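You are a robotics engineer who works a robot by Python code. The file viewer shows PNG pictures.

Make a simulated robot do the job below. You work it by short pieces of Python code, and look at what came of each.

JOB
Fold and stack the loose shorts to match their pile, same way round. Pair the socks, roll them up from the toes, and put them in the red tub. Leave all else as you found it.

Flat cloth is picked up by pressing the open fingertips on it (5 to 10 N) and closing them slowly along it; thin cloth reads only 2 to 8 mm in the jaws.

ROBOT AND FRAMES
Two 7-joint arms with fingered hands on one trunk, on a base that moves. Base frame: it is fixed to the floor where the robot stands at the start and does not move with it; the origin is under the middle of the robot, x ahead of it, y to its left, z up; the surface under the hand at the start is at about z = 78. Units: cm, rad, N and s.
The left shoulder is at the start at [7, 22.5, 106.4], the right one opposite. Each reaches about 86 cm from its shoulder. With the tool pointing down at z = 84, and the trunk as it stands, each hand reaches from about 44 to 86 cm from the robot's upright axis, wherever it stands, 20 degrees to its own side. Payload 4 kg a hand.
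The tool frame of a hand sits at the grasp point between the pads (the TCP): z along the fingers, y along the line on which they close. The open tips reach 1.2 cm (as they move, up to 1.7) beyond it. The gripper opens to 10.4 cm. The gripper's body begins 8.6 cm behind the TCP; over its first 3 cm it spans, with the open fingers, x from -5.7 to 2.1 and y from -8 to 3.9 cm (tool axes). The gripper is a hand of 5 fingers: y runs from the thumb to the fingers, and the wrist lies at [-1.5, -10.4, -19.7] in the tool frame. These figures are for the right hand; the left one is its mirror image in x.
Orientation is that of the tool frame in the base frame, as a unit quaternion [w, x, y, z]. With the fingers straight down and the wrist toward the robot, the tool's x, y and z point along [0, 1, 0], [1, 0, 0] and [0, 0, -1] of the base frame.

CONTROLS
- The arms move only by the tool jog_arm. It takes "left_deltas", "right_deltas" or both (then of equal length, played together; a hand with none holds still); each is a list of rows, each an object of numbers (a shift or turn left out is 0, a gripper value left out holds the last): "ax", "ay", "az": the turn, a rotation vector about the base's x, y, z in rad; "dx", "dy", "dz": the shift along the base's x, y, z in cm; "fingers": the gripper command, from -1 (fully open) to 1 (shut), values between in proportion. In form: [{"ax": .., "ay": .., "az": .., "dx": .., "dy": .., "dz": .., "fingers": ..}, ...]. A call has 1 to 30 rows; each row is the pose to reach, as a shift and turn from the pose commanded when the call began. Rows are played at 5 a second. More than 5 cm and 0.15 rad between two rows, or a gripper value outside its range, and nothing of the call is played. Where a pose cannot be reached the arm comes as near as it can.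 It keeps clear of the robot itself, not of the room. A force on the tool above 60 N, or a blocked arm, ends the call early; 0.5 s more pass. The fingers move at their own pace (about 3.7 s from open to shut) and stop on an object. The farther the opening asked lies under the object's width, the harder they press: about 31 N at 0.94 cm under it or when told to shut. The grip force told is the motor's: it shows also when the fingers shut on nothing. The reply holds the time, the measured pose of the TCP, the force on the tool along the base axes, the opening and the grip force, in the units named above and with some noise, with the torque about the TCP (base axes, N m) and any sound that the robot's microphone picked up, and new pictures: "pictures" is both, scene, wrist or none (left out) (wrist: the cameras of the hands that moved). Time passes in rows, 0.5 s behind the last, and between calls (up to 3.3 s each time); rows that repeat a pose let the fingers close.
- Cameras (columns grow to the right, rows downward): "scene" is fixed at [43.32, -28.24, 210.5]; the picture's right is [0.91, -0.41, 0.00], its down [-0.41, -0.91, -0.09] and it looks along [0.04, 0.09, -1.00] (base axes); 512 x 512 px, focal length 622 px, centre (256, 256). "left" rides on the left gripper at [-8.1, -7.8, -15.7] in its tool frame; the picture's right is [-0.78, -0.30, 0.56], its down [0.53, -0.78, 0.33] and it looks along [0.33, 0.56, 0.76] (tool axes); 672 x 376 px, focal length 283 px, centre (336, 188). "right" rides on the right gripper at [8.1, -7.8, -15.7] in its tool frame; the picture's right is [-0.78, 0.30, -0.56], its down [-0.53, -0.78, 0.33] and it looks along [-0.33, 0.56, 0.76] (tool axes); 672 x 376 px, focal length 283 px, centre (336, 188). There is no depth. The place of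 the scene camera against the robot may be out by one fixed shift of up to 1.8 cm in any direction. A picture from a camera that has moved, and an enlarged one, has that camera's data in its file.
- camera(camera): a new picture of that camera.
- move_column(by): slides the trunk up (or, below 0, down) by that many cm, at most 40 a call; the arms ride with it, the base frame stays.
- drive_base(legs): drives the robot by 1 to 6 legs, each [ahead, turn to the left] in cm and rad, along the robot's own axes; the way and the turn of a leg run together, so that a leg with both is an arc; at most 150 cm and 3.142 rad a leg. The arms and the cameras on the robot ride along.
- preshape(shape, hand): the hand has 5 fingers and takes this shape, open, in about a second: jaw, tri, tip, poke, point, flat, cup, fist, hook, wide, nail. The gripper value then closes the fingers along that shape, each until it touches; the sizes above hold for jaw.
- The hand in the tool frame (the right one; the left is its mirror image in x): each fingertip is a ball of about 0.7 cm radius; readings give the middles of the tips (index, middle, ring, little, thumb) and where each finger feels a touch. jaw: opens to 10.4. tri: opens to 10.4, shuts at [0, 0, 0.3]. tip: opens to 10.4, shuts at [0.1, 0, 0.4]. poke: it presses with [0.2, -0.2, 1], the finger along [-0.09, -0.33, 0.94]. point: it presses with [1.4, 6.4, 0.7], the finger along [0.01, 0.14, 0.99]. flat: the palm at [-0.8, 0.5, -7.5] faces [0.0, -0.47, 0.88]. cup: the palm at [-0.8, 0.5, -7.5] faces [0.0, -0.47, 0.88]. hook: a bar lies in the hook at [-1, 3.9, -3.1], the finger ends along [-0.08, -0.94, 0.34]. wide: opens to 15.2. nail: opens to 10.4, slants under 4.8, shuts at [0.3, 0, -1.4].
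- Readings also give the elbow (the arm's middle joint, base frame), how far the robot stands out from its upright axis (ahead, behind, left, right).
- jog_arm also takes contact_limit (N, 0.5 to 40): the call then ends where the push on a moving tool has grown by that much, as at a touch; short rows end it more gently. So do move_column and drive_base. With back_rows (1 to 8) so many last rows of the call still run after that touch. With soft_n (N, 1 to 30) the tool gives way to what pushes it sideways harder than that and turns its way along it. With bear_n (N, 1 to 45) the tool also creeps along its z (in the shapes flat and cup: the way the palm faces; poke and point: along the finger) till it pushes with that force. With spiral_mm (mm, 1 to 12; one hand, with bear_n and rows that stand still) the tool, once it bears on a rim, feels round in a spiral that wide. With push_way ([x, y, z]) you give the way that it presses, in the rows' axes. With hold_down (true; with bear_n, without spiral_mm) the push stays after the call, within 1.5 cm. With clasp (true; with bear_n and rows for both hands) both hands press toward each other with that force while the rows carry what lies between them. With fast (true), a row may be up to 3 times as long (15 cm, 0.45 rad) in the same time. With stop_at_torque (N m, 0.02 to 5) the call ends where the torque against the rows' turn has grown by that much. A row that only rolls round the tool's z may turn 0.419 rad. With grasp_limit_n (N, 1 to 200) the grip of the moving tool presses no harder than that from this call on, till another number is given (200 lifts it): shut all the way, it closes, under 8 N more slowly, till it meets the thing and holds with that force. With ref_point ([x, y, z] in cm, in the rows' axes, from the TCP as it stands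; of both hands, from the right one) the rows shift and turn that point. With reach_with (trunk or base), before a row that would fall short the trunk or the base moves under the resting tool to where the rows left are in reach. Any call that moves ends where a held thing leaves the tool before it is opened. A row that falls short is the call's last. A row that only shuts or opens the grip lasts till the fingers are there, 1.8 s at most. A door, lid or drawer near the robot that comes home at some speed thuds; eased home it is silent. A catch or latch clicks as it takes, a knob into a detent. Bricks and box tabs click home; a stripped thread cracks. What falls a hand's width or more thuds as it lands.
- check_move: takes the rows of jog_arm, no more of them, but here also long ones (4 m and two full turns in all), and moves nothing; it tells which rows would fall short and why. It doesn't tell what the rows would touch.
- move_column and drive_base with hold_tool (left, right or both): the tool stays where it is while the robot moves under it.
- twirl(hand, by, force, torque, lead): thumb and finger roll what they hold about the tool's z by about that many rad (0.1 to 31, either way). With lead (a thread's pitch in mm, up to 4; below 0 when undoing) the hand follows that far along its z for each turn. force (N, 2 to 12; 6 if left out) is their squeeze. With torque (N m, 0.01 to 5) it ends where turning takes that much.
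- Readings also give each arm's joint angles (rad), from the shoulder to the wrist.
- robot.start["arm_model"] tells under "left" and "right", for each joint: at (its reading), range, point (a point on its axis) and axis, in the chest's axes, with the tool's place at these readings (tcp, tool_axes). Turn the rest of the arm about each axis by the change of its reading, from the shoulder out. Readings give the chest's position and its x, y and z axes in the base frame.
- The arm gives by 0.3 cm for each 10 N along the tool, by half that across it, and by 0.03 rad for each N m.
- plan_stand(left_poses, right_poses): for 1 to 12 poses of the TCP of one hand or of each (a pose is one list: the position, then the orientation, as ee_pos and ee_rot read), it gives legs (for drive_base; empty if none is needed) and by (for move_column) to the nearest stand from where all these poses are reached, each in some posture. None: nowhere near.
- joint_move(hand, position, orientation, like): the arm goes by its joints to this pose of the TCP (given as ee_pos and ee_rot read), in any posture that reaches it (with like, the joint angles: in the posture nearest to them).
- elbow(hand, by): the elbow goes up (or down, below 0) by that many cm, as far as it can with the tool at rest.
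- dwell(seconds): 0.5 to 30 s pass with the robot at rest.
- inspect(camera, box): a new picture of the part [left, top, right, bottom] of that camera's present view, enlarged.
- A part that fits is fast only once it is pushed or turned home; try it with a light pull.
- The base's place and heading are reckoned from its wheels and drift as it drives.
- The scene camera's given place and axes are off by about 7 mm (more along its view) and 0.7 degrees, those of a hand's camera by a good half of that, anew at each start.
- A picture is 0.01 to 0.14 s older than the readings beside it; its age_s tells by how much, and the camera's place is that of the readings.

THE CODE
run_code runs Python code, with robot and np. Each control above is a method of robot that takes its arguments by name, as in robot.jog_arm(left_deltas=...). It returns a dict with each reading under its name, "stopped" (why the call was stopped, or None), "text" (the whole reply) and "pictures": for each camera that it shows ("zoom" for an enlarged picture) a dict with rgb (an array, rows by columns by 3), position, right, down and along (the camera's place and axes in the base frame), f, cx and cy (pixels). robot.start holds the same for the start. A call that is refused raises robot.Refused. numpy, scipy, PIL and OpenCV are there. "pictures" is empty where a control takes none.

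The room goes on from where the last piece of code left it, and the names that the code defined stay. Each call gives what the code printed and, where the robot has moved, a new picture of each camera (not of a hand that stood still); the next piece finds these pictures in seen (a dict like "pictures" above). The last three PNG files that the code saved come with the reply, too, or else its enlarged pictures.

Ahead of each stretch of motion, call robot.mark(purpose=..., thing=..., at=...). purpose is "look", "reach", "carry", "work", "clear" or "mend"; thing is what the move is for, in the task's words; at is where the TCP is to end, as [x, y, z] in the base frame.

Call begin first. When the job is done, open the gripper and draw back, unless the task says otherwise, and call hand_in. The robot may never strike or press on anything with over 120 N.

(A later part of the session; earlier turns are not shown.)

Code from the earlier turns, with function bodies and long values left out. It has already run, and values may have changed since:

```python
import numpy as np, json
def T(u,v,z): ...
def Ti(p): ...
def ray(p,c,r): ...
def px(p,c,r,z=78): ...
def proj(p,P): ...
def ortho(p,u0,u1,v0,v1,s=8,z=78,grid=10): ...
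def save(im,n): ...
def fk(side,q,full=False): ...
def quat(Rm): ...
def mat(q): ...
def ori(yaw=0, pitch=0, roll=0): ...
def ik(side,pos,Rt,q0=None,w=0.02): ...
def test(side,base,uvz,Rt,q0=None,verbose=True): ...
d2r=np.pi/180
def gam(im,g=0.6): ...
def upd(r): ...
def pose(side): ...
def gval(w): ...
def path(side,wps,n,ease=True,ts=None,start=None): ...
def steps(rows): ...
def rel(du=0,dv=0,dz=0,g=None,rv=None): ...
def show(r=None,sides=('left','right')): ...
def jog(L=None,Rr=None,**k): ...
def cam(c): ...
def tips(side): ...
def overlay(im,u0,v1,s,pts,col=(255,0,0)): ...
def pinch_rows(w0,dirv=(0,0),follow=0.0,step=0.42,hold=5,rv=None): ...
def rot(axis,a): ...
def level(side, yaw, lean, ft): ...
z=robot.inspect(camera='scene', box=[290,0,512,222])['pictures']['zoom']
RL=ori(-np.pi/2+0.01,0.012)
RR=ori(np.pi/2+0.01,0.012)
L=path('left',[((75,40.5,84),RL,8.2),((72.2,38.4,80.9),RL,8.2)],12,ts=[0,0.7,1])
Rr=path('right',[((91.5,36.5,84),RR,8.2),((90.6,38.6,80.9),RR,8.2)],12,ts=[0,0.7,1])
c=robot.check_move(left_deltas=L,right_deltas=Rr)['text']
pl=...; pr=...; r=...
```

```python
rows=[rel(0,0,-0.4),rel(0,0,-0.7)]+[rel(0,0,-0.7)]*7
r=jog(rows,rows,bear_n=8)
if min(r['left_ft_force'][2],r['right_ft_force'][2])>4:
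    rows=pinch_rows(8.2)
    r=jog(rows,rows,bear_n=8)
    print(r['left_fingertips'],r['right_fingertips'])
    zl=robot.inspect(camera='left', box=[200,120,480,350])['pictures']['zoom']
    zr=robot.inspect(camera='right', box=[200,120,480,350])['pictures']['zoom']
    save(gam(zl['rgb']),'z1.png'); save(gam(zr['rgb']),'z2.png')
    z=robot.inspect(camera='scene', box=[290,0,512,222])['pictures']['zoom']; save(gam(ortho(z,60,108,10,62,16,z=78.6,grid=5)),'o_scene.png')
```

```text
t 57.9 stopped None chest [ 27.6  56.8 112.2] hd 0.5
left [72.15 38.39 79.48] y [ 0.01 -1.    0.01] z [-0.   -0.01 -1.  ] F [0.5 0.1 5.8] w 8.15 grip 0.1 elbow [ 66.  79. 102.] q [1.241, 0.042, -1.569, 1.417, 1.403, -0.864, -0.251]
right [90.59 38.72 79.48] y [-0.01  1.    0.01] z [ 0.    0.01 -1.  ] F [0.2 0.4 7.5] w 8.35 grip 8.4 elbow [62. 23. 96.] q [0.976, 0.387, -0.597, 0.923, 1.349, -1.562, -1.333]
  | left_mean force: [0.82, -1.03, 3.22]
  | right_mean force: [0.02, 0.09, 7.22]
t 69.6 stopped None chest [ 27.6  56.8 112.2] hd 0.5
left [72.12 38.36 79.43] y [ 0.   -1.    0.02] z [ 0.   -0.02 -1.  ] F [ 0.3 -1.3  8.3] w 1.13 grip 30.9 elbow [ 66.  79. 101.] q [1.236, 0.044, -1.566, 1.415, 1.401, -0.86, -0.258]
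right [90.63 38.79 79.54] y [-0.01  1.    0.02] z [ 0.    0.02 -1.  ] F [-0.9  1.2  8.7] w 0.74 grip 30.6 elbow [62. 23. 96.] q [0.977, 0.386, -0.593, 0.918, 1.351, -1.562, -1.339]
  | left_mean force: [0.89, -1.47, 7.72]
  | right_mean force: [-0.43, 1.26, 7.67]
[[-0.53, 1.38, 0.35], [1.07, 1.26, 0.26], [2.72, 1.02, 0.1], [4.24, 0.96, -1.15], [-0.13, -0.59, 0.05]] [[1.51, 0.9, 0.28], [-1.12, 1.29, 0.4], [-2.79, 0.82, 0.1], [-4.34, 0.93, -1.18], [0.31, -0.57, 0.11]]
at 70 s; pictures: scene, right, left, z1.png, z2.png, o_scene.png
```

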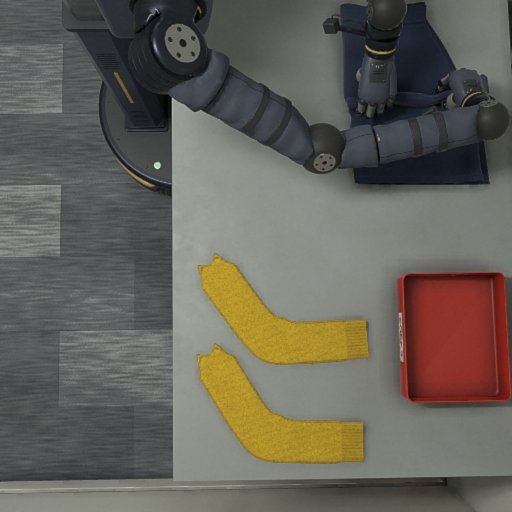

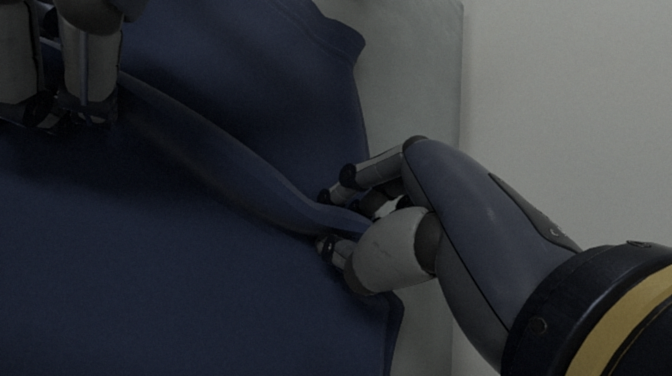

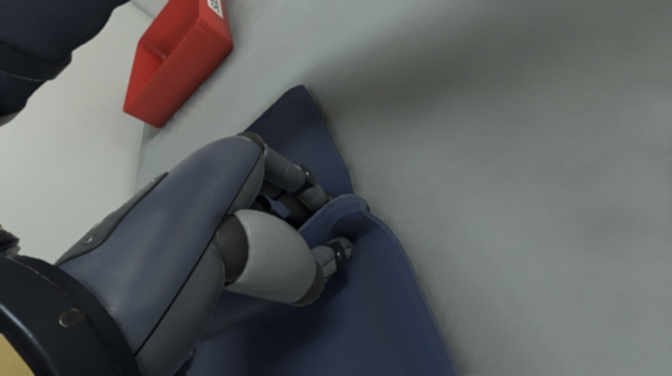

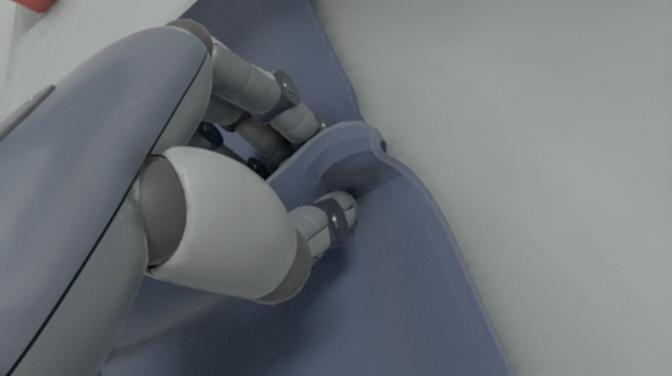

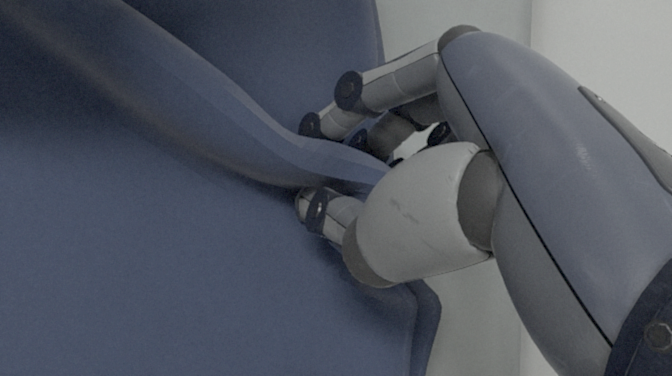

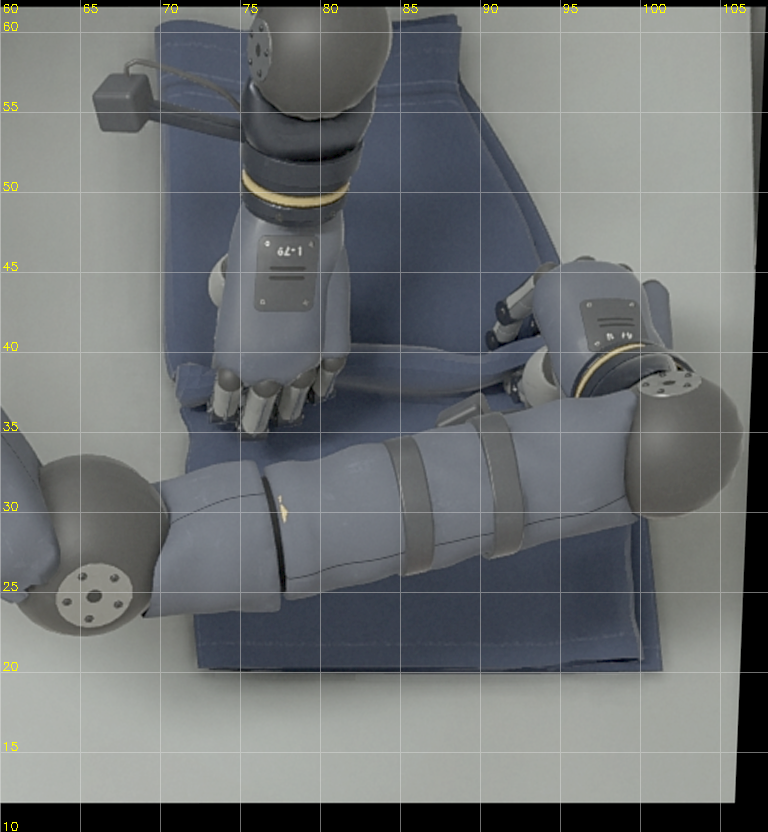

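```python
robot.mark(purpose='work',thing='the loose shorts, lifting at the cross-fold line so they fold in half',at=list(T(89,39,107)))
rows=[rel(0,0,z) for z in (0.6,1.6,3,4.8,6.8,8.8,10.5,11.7)]
r=jog(rows,rows)
aP=14.5*d2r; e1=np.array([np.cos(aP),np.sin(aP),0]); e2=np.array([-np.sin(aP),np.cos(aP),0]); F0=np.array([56.8,68.8,0])
def pp(a,s,z): return tuple(F0+a*e1+s*e2+np.array([0,0,z]))
def pori(side,phi): return rot(T(*e1),phi)@ori(aP+(-np.pi/2 if side=='left' else np.pi/2))
print(Ti(pori('left',0.5)[:,2]))
for hd in (15,25):
    ql=r['left_joint angles'];qr=r['right_joint angles']
    for s,z_,phi in ((5,107,0),(28,106,15),(15,93,30),(3.5,83.5,40)):
        ql,_=test('left',(27.6,56.8,hd*d2r,112.2),np.round(pp(3.9,s,z_),1),pori('left',phi*d2r),ql)
        qr,_=test('right',(27.6,56.8,hd*d2r,112.2),np.round(pp(22.4,s,z_),1),pori('right',phi*d2r),qr)
```

```text
t 71.8 stopped None chest [ 27.8  56.8 112.3] hd 0.5
left [72.19 38.42 90.68] y [ 0.01 -1.    0.01] z [-0.   -0.01 -1.  ] F [ 0.9 -0.1 -1. ] w 0.97 grip 30.9 elbow [ 67.  79. 107.] q [1.41, 0.052, -1.442, 1.504, 1.506, -1.028, -0.166]
right [90.57 38.61 90.66] y [-0.01  1.    0.01] z [-0.    0.01 -1.  ] F [-2.4  0.2 -0.4] w 0.39 grip 31.1 elbow [ 63.  22. 100.] q [1.114, 0.414, -0.557, 1.033, 1.386, -1.733, -1.159]
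[-0.12003857  0.4641547  -0.87758256]
left (27.6, 56.8, 0.2617993877991494, 112.2) [ 59.3  74.6 107. ] err 0.00 q [ 1.58  0.87 -1.05  2.18  2.02 -1.36 -0.19] elbow [ 44. 109. 113.] reach 33
right (27.6, 56.8, 0.2617993877991494, 112.2) [ 77.2  79.2 107. ] err 0.00 q [ 1.4  -0.   -0.75  1.24  1.38 -1.68 -0.45] elbow [ 71.  47. 108.] reach 54
left (27.6, 56.8, 0.2617993877991494, 112.2) [ 53.6  96.9 106. ] err 0.00 q [ 1.56  1.35 -1.02  2.05  2.12 -1.77 -0.73] elbow [ 29. 113. 113.] reach 37
right (27.6, 56.8, 0.2617993877991494, 112.2) [ 71.5 101.5 106. ] err 0.92 q [ 1.77 -0.35 -1.57  0.65  2.28 -0.91 -0.71] elbow [ 65.  57. 118.] reach 62
left (27.6, 56.8, 0.2617993877991494, 112.2) [56.8 84.3 93. ] err 0.00 q [ 1.41  0.92 -1.28  2.28  1.63 -1.64 -0.22] elbow [ 43. 110. 109.] reach 30
right (27.6, 56.8, 0.2617993877991494, 112.2) [74.7 88.9 93. ] err 0.00 q [ 1.38  0.19 -1.51  1.29  2.24 -0.58 -0.95] elbow [ 72.  41. 106.] reach 54
left (27.6, 56.8, 0.2617993877991494, 112.2) [59.7 73.2 83.5] err 0.00 q [ 1.31  0.41 -1.53  2.06  1.33 -1.68  0.06] elbow [ 55.  99. 104.] reach 36
right (27.6, 56.8, 0.2617993877991494, 112.2) [77.6 77.8 83.5] err 0.00 q [ 1.    0.44 -1.29  1.32  2.42 -0.73 -1.48] elbow [69. 32. 96.] reach 53
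left (27.6, 56.8, 0.4363323129985824, 112.2) [ 59.3  74.6 107. ] err 0.00 q [ 1.58  0.62 -1.08  2.04  1.99 -1.38 -0.26] elbow [ 42. 108. 113.] reach 37
right (27.6, 56.8, 0.4363323129985824, 112.2) [ 77.2  79.2 107. ] err 0.00 q [ 1.3   0.19 -0.62  1.45  1.34 -1.78 -0.34] elbow [ 74.  48. 105.] reach 50
left (27.6, 56.8, 0.4363323129985824, 112.2) [ 53.6  96.9 106. ] err 0.00 q [ 1.66  1.08 -1.17  1.93  2.08 -1.73 -0.77] elbow [ 28. 113. 114.] reach 40
right (27.6, 56.8, 0.4363323129985824, 112.2) [ 71.5 101.5 106. ] err 0.00 q [ 1.51 -0.14 -1.04  0.92  1.54 -1.12 -0.43] elbow [ 70.  59. 111.] reach 59
left (27.6, 56.8, 0.4363323129985824, 112.2) [56.8 84.3 93. ] err 0.00 q [ 1.52  0.68 -1.41  2.14  1.64 -1.58 -0.3 ] elbow [ 41. 109. 111.] reach 34
right (27.6, 56.8, 0.4363323129985824, 112.2) [74.7 88.9 93. ] err 0.00 q [ 1.    0.33 -0.93  1.5   1.58 -0.88 -0.63] elbow [72. 43. 96.] reach 50
left (27.6, 56.8, 0.4363323129985824, 112.2) [59.7 73.2 83.5] err 0.00 q [ 1.41  0.21 -1.63  1.92  1.39 -1.59 -0.04] elbow [ 52.  98. 107.] reach 40
right (27.6, 56.8, 0.4363323129985824, 112.2) [77.6 77.8 83.5] err 0.00 q [ 0.62  0.54 -0.72  1.51  1.94 -0.88 -1.21] elbow [67. 33. 90.] reach 49
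at 72 s; pictures: scene, right, left
```

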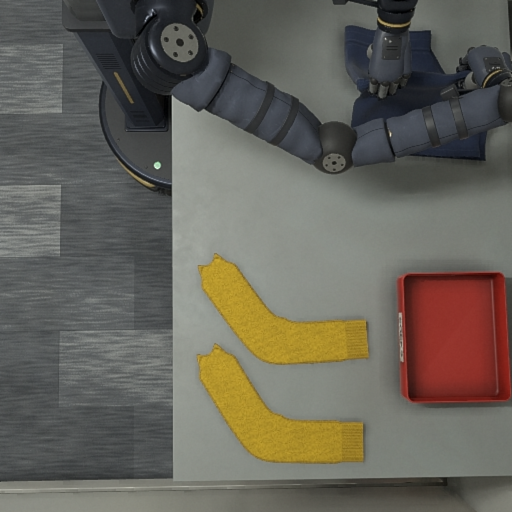

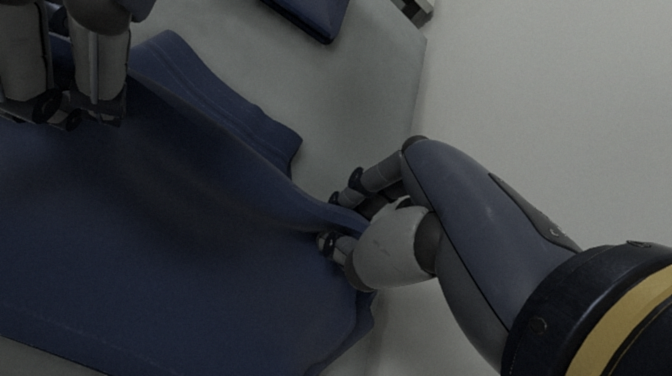

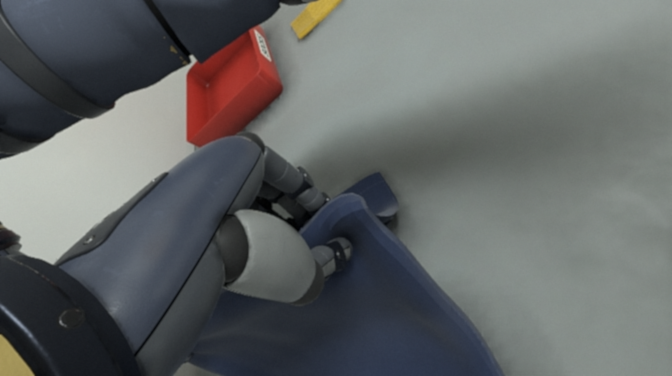

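```python
print(r['left_fingertips'],r['right_fingertips'])
zr=robot.inspect(camera='right', box=[220,110,480,376])['pictures']['zoom']
save(gam(zr['rgb'],0.5),'z2.png')
z=robot.inspect(camera='scene', box=[330,0,512,182])['pictures']['zoom']; save(gam(z['rgb'],0.5),'z1.png')
pr=cam('right'); save(gam(ortho(pr,60,108,50,100,14,z=80,grid=5)),'o_right.png')
```

```text
[[-0.21, 1.38, 0.38], [1.25, 1.22, 0.32], [2.67, 0.84, 0.11], [4.16, 0.88, -1.22], [0.01, -0.65, 0.08]] [[0.62, 1.4, 0.51], [-1.11, 1.07, 0.44], [-2.8, 0.53, -0.11], [-4.33, 0.63, -1.08], [0.33, -0.37, 0.05]]
at 72 s; pictures: z2.png, z1.png, o_right.png
```

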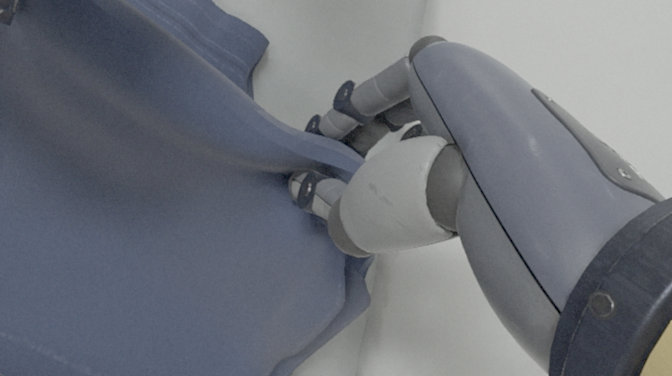

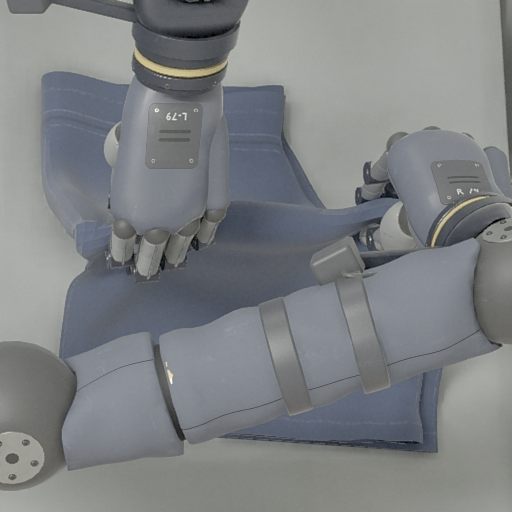

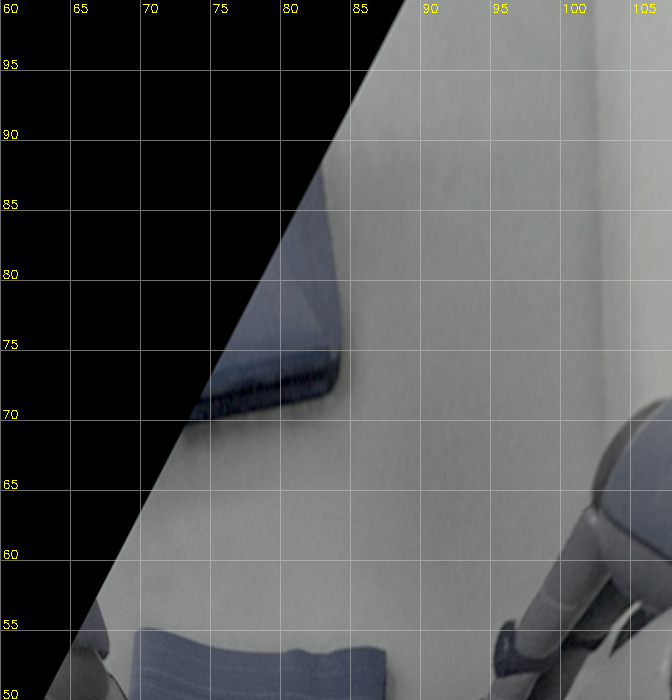

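```python
rows=[rel(-0.08*z,0,z) for z in (1,2.8,5,7.3,9.6,11.9,14,15.6,16.6,17)]
r=jog(rows,rows)
z=robot.inspect(camera='scene', box=[330,0,512,182])['pictures']['zoom']; save(gam(z['rgb'],0.5),'z1.png')
save(gam(cam('right')['rgb'],0.5),'z2.png')
```

```text
t 74.3 stopped None chest [ 27.8  56.8 112.2] hd 0.5
left [ 70.86  38.41 107.62] y [ 0.01 -1.    0.01] z [-0.01 -0.01 -1.  ] F [ 0.8 -1.2 -1. ] w 0.94 grip 31.0 elbow [ 67.  78. 117.] q [1.684, 0.003, -1.237, 1.445, 1.716, -1.258, -0.098]
right [ 89.21  38.62 107.65] y [-0.01  1.    0.01] z [-0.    0.01 -1.  ] F [-0.6 -0.5 -1.3] w 0.39 grip 30.1 elbow [ 65.  21. 111.] q [1.48, 0.463, -0.731, 0.993, 1.642, -1.855, -0.963]
at 75 s; pictures: scene, right, left, z1.png, z2.png
```

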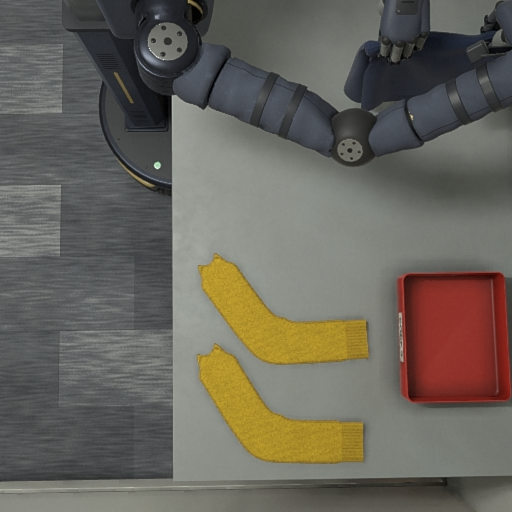

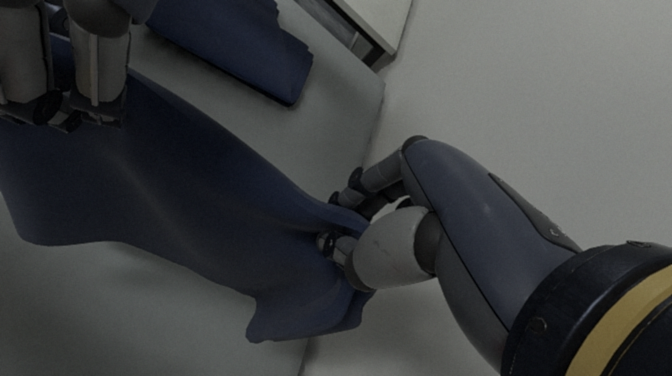

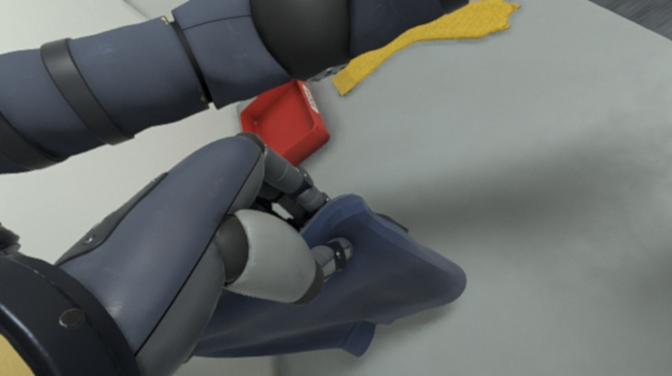

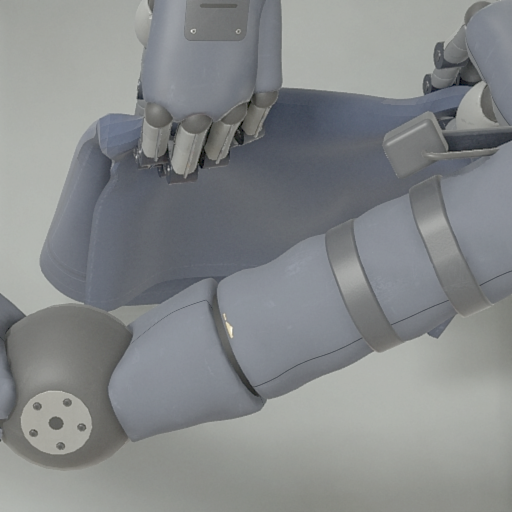

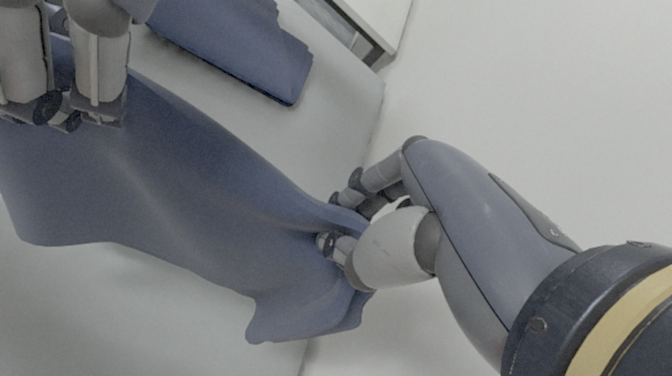

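```python
robot.mark(purpose='carry',thing='the folded shorts, onto their pile',at=list(T(*pp(22.4,3.5,83.5))))
r=upd(robot.drive_base(legs=[[0,0.44]])); show()
L=path('left',[(pp(3.9,27.5,107),pori('left',10*d2r),None)],20); Rr=path('right',[(pp(22.4,27.5,107),pori('right',10*d2r),None)],20)
print(steps(L),steps(Rr)); c=robot.check_move(left_deltas=L,right_deltas=Rr)['text']; print(c[:300])
pr=cam('right'); save(gam(ortho(pr,45,105,55,110,14,z=80,grid=5)),'o_right.png')
```

```text
t 76.6 stopped None chest [ 27.8  56.8 112.2] hd 26.0
left [ 74.61  58.8  107.63] y [ 0.44 -0.9   0.02] z [ 0.   -0.02 -1.  ] F [ 1.8  0.3 -0.8] w 0.94 grip 30.7 elbow [ 54.  93. 117.] q [1.682, 0.009, -1.237, 1.45, 1.71, -1.253, -0.091]
right [ 91.08  66.85 107.6 ] y [-0.44  0.9   0.01] z [-0.01  0.01 -1.  ] F [ 0.2  0.4 -1.6] w 0.39 grip 30.5 elbow [ 77.  41. 111.] q [1.484, 0.457, -0.733, 0.984, 1.639, -1.861, -0.974]
(np.float64(2.68), np.float64(0.017)) (np.float64(2.45), np.float64(0.016))
every row is in reach
left fingertips at the last pose, as now bent (base frame): [[88.0, 64.8, 106.4], [89.3, 64.7, 106.5], [90.9, 64.8, 106.9], [92.3, 64.3, 108.1], [88.4, 66.6, 107.0]]
right fingertips at the last pose, as now bent (base frame): [[106.1, 64.4, 106.8], [107.8, 63.8, 106.8], [109.4
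at 77 s; pictures: scene, right, left, o_right.png
```

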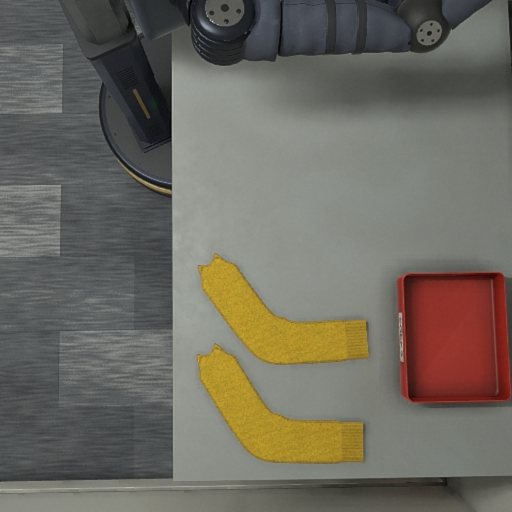

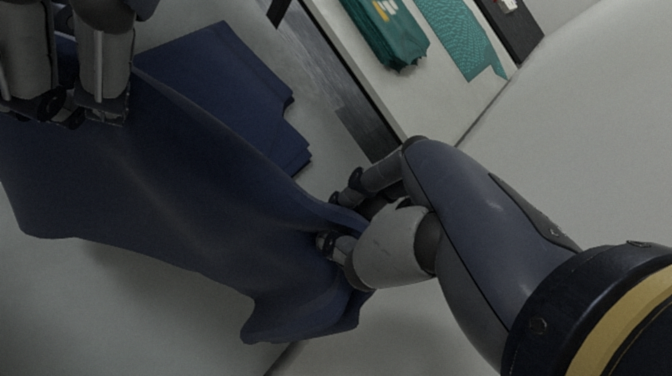

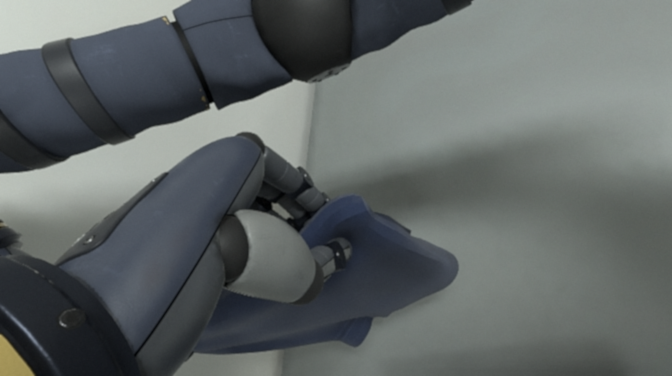

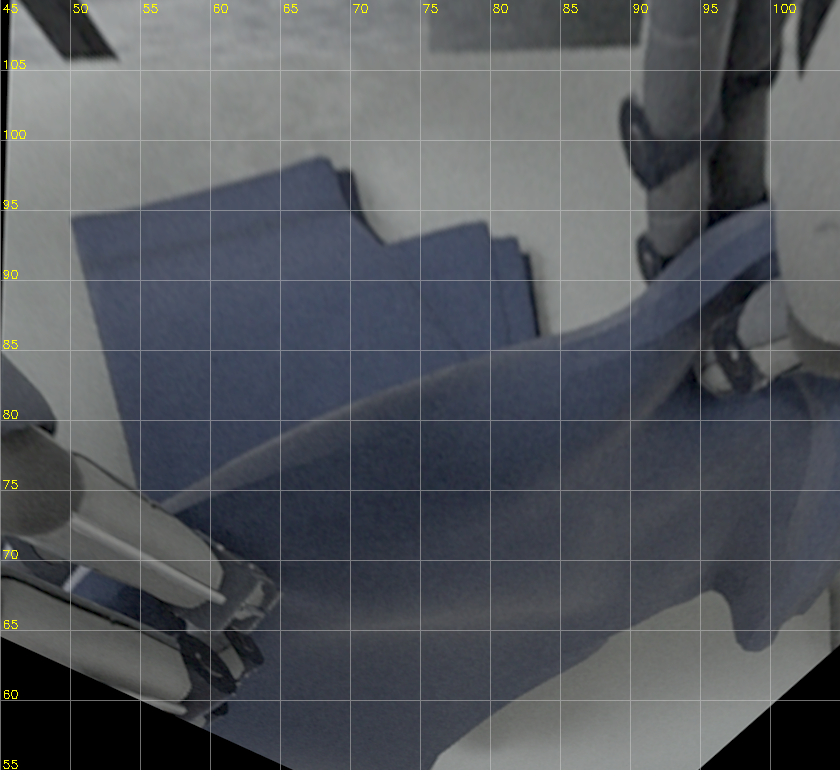

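```python
r=jog(L,Rr)
pl=cam('left');pr=cam('right')
save(gam(pl['rgb'],0.6),'z1.png');save(gam(pr['rgb'],0.5),'z2.png')
save(gam(ortho(pl,40,95,60,110,14,z=80,grid=5)),'o_left.png')
```

```text
t 84.6 stopped None chest [ 27.8  56.8 112.3] hd 26.0
left [ 53.68  96.43 106.99] y [ 0.25 -0.95 -0.18] z [-0.05  0.17 -0.98] F [ 2.2 -0.9 -0.8] w 0.9 grip 31.0 elbow [ 28. 113. 113.] q [1.524, 1.044, -0.986, 1.895, 2.1, -1.765, -0.747]
right [ 71.57 101.03 107.02] y [-0.25  0.95  0.17] z [-0.04  0.17 -0.98] F [-0.9  0.3 -0.8] w 0.35 grip 31.2 elbow [ 70.  59. 115.] q [1.621, -0.129, -1.162, 0.878, 1.655, -1.147, -0.412]
at 85 s; pictures: scene, right, left, z1.png, z2.png, o_left.png
```

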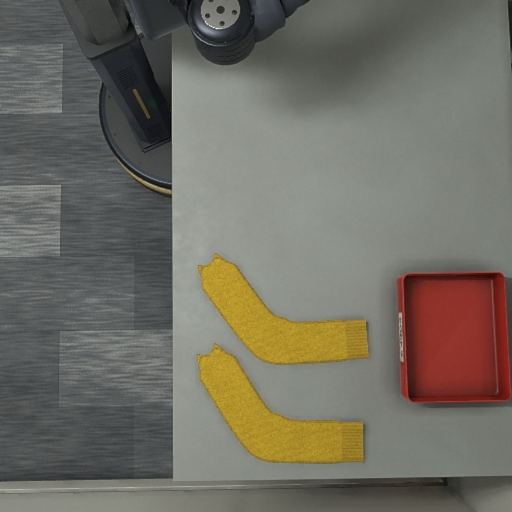

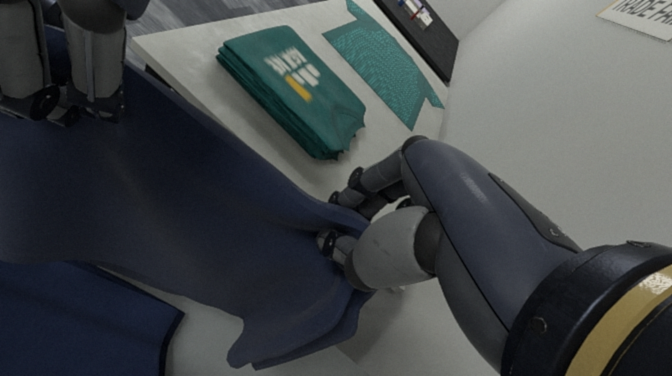

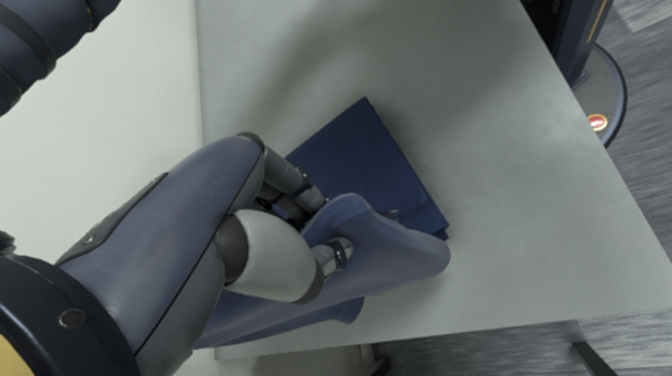

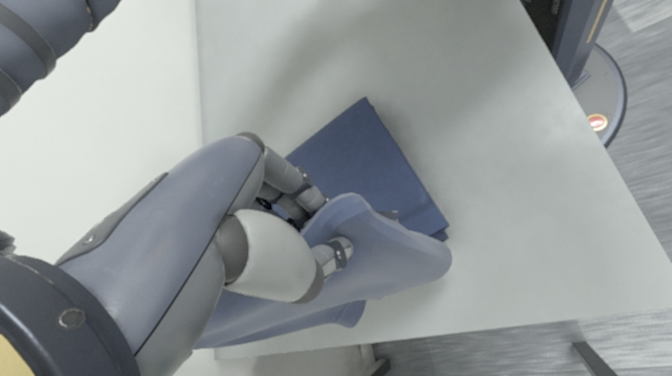

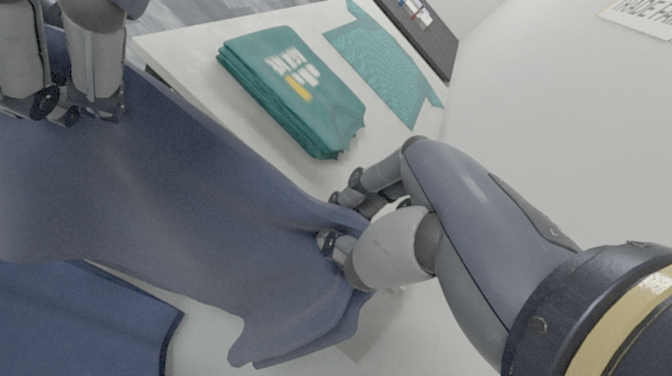

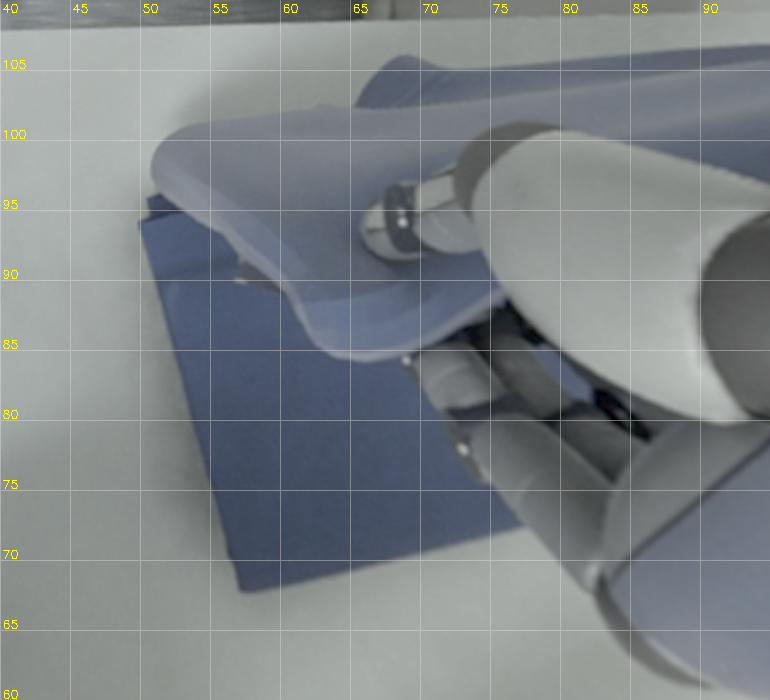

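```python
def both(wps,n,**k):
    L=path('left',[(pp(3.9,s,z_),pori('left',phi*d2r),w) for s,z_,phi,w in wps],n,**k); Rr=path('right',[(pp(22.4,s,z_),pori('right',phi*d2r),w) for s,z_,phi,w in wps],n,**k)
    c=robot.check_move(left_deltas=L,right_deltas=Rr)['text']; print(steps(L),steps(Rr),c[:300] if not c.startswith('every') else 'ok')
    return L,Rr,c.startswith('every')
L,Rr,ok=both([(26,104,13,None),(19.5,98.3,20,None),(12,91.5,29,None)],16)
if ok:
    r=jog(L,Rr)
    pl=cam('left');pr=cam('right')
    save(gam(pl['rgb'],0.6),'z1.png');save(gam(pr['rgb'],0.5),'z2.png')
```

```text
(np.float64(1.76), np.float64(0.025)) (np.float64(1.77), np.float64(0.025)) ok
t 90.4 stopped None chest [ 27.8  56.8 112.5] hd 26.0
left [57.59 81.36 91.55] y [ 0.22 -0.85 -0.49] z [-0.12  0.47 -0.87] F [2.2 0.7 0.4] w 0.82 grip 30.9 elbow [ 43. 107. 108.] q [1.408, 0.571, -1.347, 2.117, 1.553, -1.621, -0.244]
right [75.51 85.97 91.53] y [-0.21  0.85  0.49] z [-0.12  0.47 -0.87] F [-0.6 -0.4 -2. ] w 0.39 grip 30.9 elbow [74. 39. 99.] q [1.061, 0.496, -1.1, 1.567, 1.738, -0.749, -0.67]
at 90 s; pictures: scene, right, left, z1.png, z2.png
```

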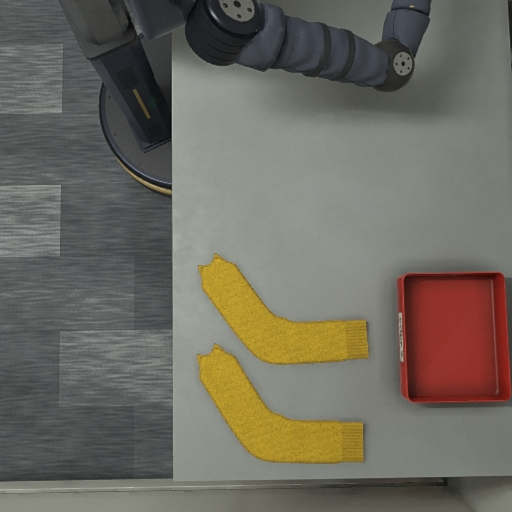

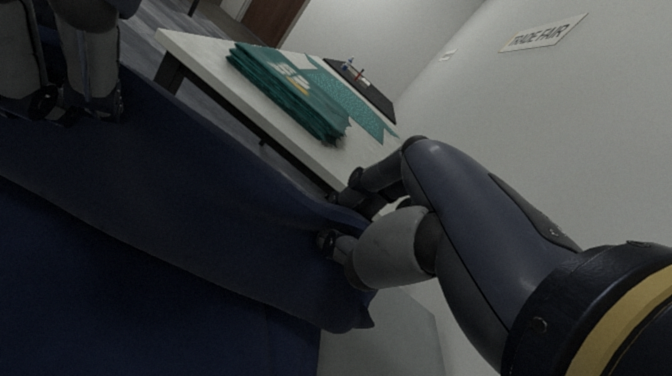

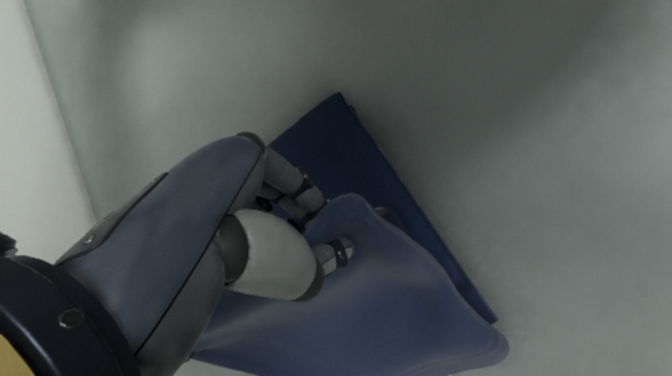

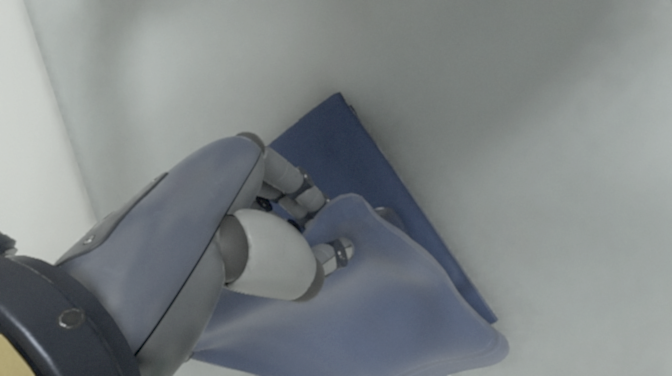

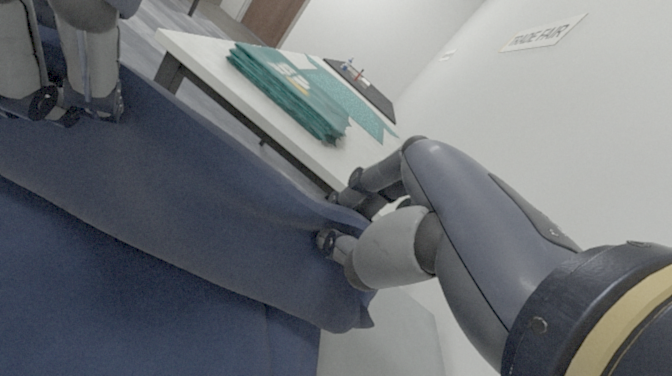

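```python
L,Rr,ok=both([(6.6,86.2,35,None),(3.7,83.4,39,None)],10)
if ok:
    r=jog(L,Rr)
    pl=cam('left');pr=cam('right')
    save(gam(pl['rgb'],0.6),'z1.png');save(gam(pr['rgb'],0.5),'z2.png')
    save(gam(ortho(pl,45,90,60,100,18,z=81,grid=5)),'o_left.png')
```

```text
(np.float64(1.44), np.float64(0.022)) (np.float64(1.44), np.float64(0.022)) ok
t 93.1 stopped None chest [ 27.7  56.8 112.5] hd 26.0
left [59.62 73.33 83.44] y [ 0.19 -0.75 -0.63] z [-0.16  0.61 -0.78] F [1.8 3.5 3.1] w 0.78 grip 31.5 elbow [ 51.  98. 105.] q [1.326, 0.206, -1.566, 1.916, 1.33, -1.646, -0.068]
right [77.45 78.01 83.41] y [-0.2   0.75  0.63] z [-0.16  0.61 -0.78] F [-4.5  0.7  3.3] w 0.35 grip 31.1 elbow [68. 32. 92.] q [0.681, 0.613, -0.846, 1.532, 2.04, -0.796, -1.239]
at 93 s; pictures: scene, right, left, z1.png, z2.png, o_left.png
```

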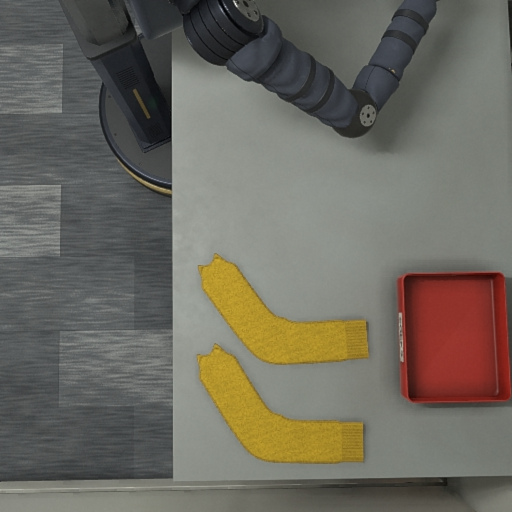

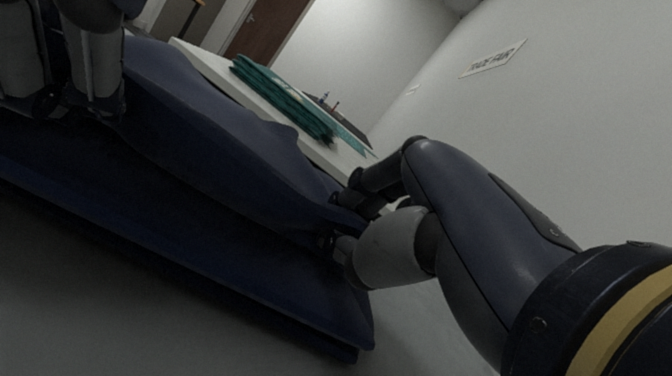

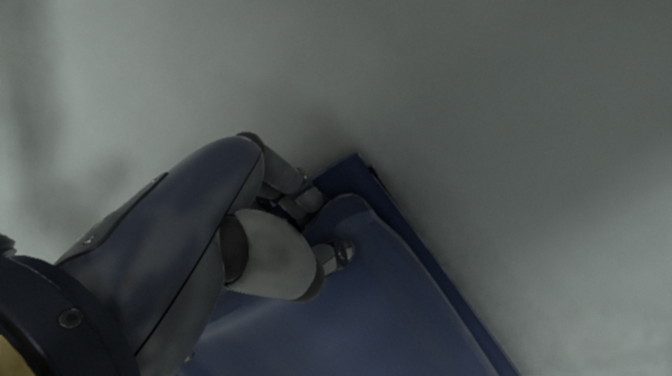

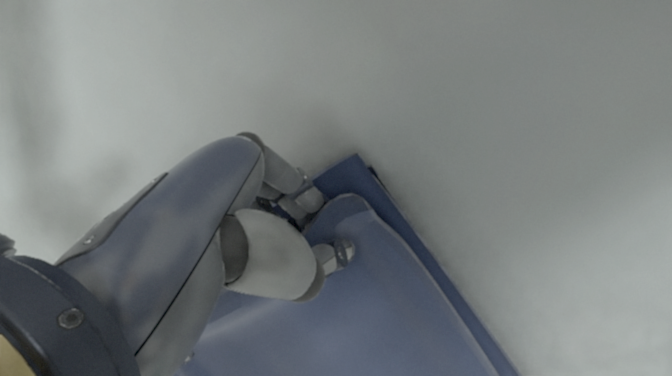

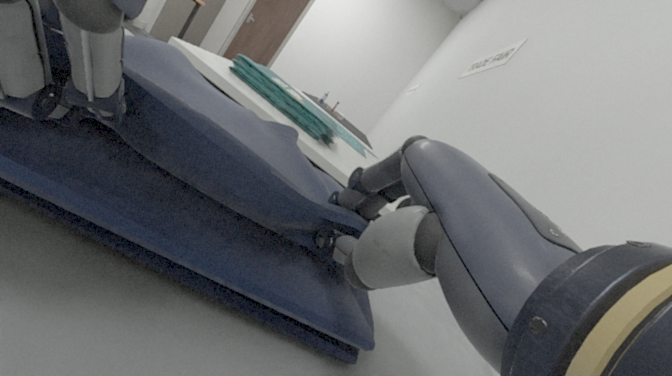

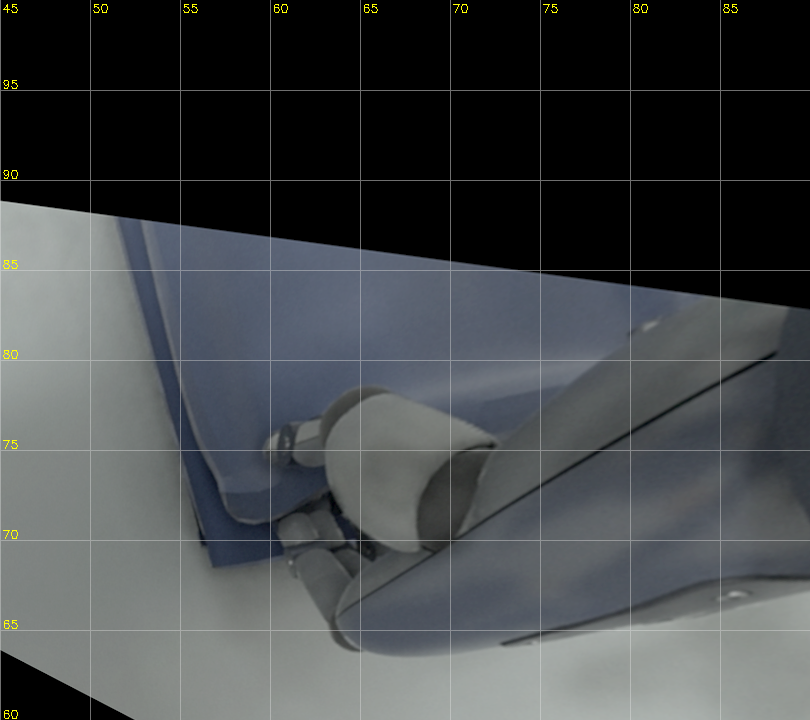

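```python
L,Rr,ok=both([(2.6,83.3,39,None)],3)
r=jog(L,Rr)
robot.mark(purpose='clear',thing='the folded shorts on their pile',at=list(T(*pp(22.4,-7,96))))
L,Rr,ok=both([(2.2,83.9,39,3.2),(-1,84.6,39,5),(-5,87,30,6),(-7,97,5,6)],20,ts=[0,0.27,0.47,0.65,1],ease=False)
if ok:
    r=jog(L,Rr)
    pl=cam('left');pr=cam('right')
    save(gam(pl['rgb'],0.6),'z1.png');save(gam(pr['rgb'],0.5),'z2.png')
    save(gam(ortho(pr,45,95,60,110,16,z=81,grid=5)),'o_right.png')
```

```text
(np.float64(0.44), np.float64(0.001)) (np.float64(0.47), np.float64(0.002)) ok
t 95.4 stopped None chest [ 27.7  56.8 112.2] hd 26.0
left [59.9  72.35 83.34] y [ 0.19 -0.75 -0.63] z [-0.16  0.61 -0.78] F [2.4 3.2 2.2] w 0.74 grip 31.5 elbow [ 51.  97. 105.] q [1.344, 0.175, -1.576, 1.895, 1.346, -1.637, -0.054]
right [77.8  76.93 83.32] y [-0.19  0.75  0.63] z [-0.16  0.61 -0.78] F [-4.5  1.   1.9] w 0.35 grip 31.1 elbow [68. 31. 92.] q [0.681, 0.648, -0.85, 1.55, 2.07, -0.792, -1.246]
(np.float64(1.87), np.float64(0.073)) (np.float64(1.87), np.float64(0.073)) ok
t 99.9 stopped None chest [ 27.7  56.8 112.3] hd 26.0
left [62.28 63.02 96.96] y [ 0.25 -0.97 -0.08] z [-0.02  0.07 -1.  ] F [ 0.3  0.  -1.5] w 5.81 grip 0.2 elbow [ 51.  98. 105.] q [1.318, 0.197, -1.159, 1.977, 1.508, -1.428, -0.059]
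right [80.37 67.65 96.99] y [-0.25  0.97  0.08] z [-0.02  0.08 -1.  ] F [-1.2  0.1 -0.4] w 5.97 grip 0.1 elbow [ 74.  29. 106.] q [1.236, 0.822, -1.0, 1.742, 1.759, -1.286, -0.531]
at 100 s; pictures: scene, right, left, z1.png, z2.png, o_right.png
```

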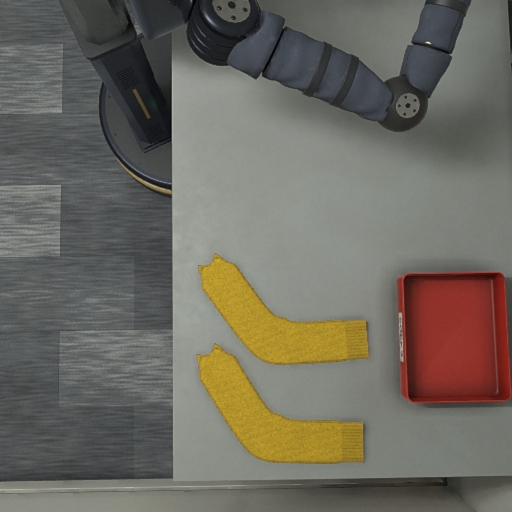

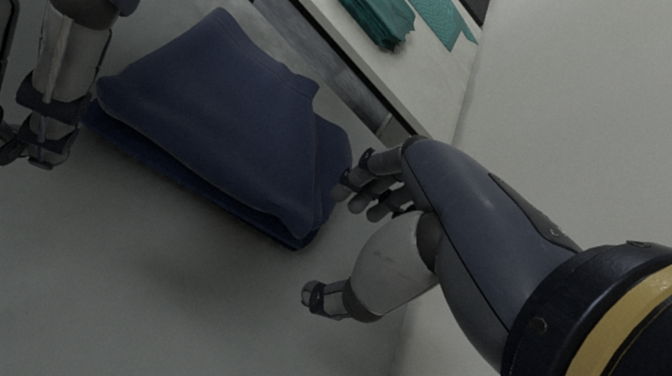

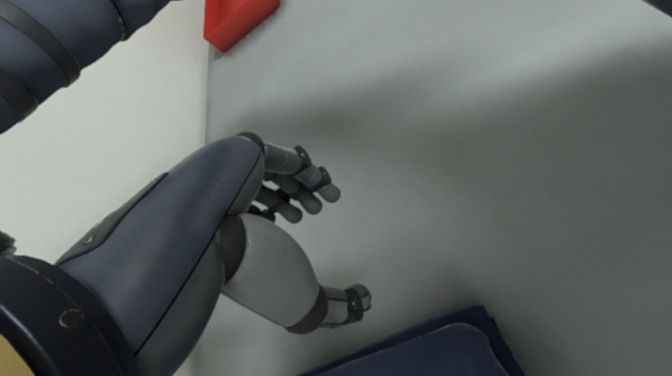

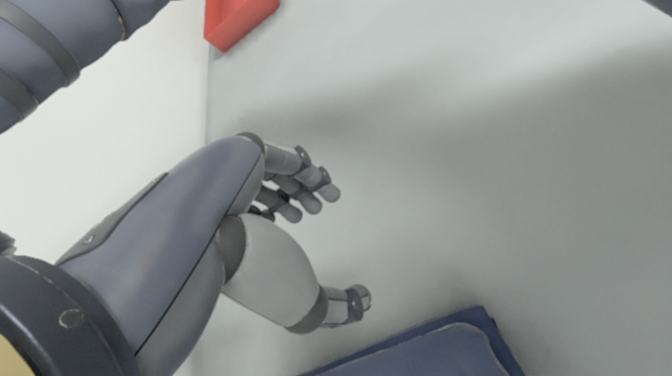

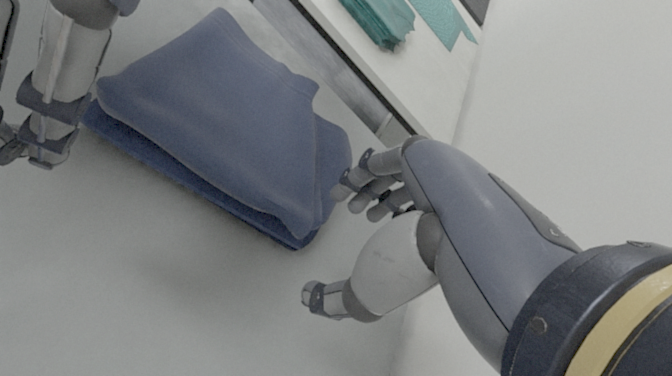

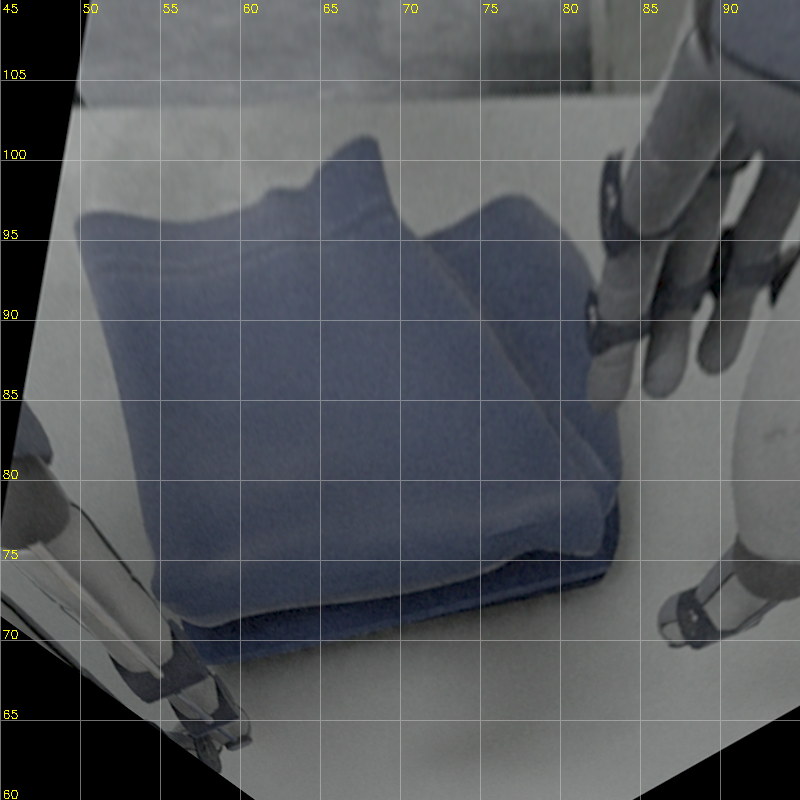

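```python
z=robot.inspect(camera='right', box=[60,0,400,260])['pictures']['zoom']; save(gam(z['rgb'],0.5),'z1.png')
z=robot.inspect(camera='right', box=[240,60,380,250])['pictures']['zoom']; save(gam(z['rgb'],0.5),'z2.png')
SZ=robot.inspect(camera='scene', box=[170,245,400,475])['pictures']['zoom']; save(ortho(SZ,32,82,-43,9,18,z=78.4,grid=5),'o_scene.png')
```

```text
at 100 s; pictures: z1.png, z2.png, o_scene.png
```

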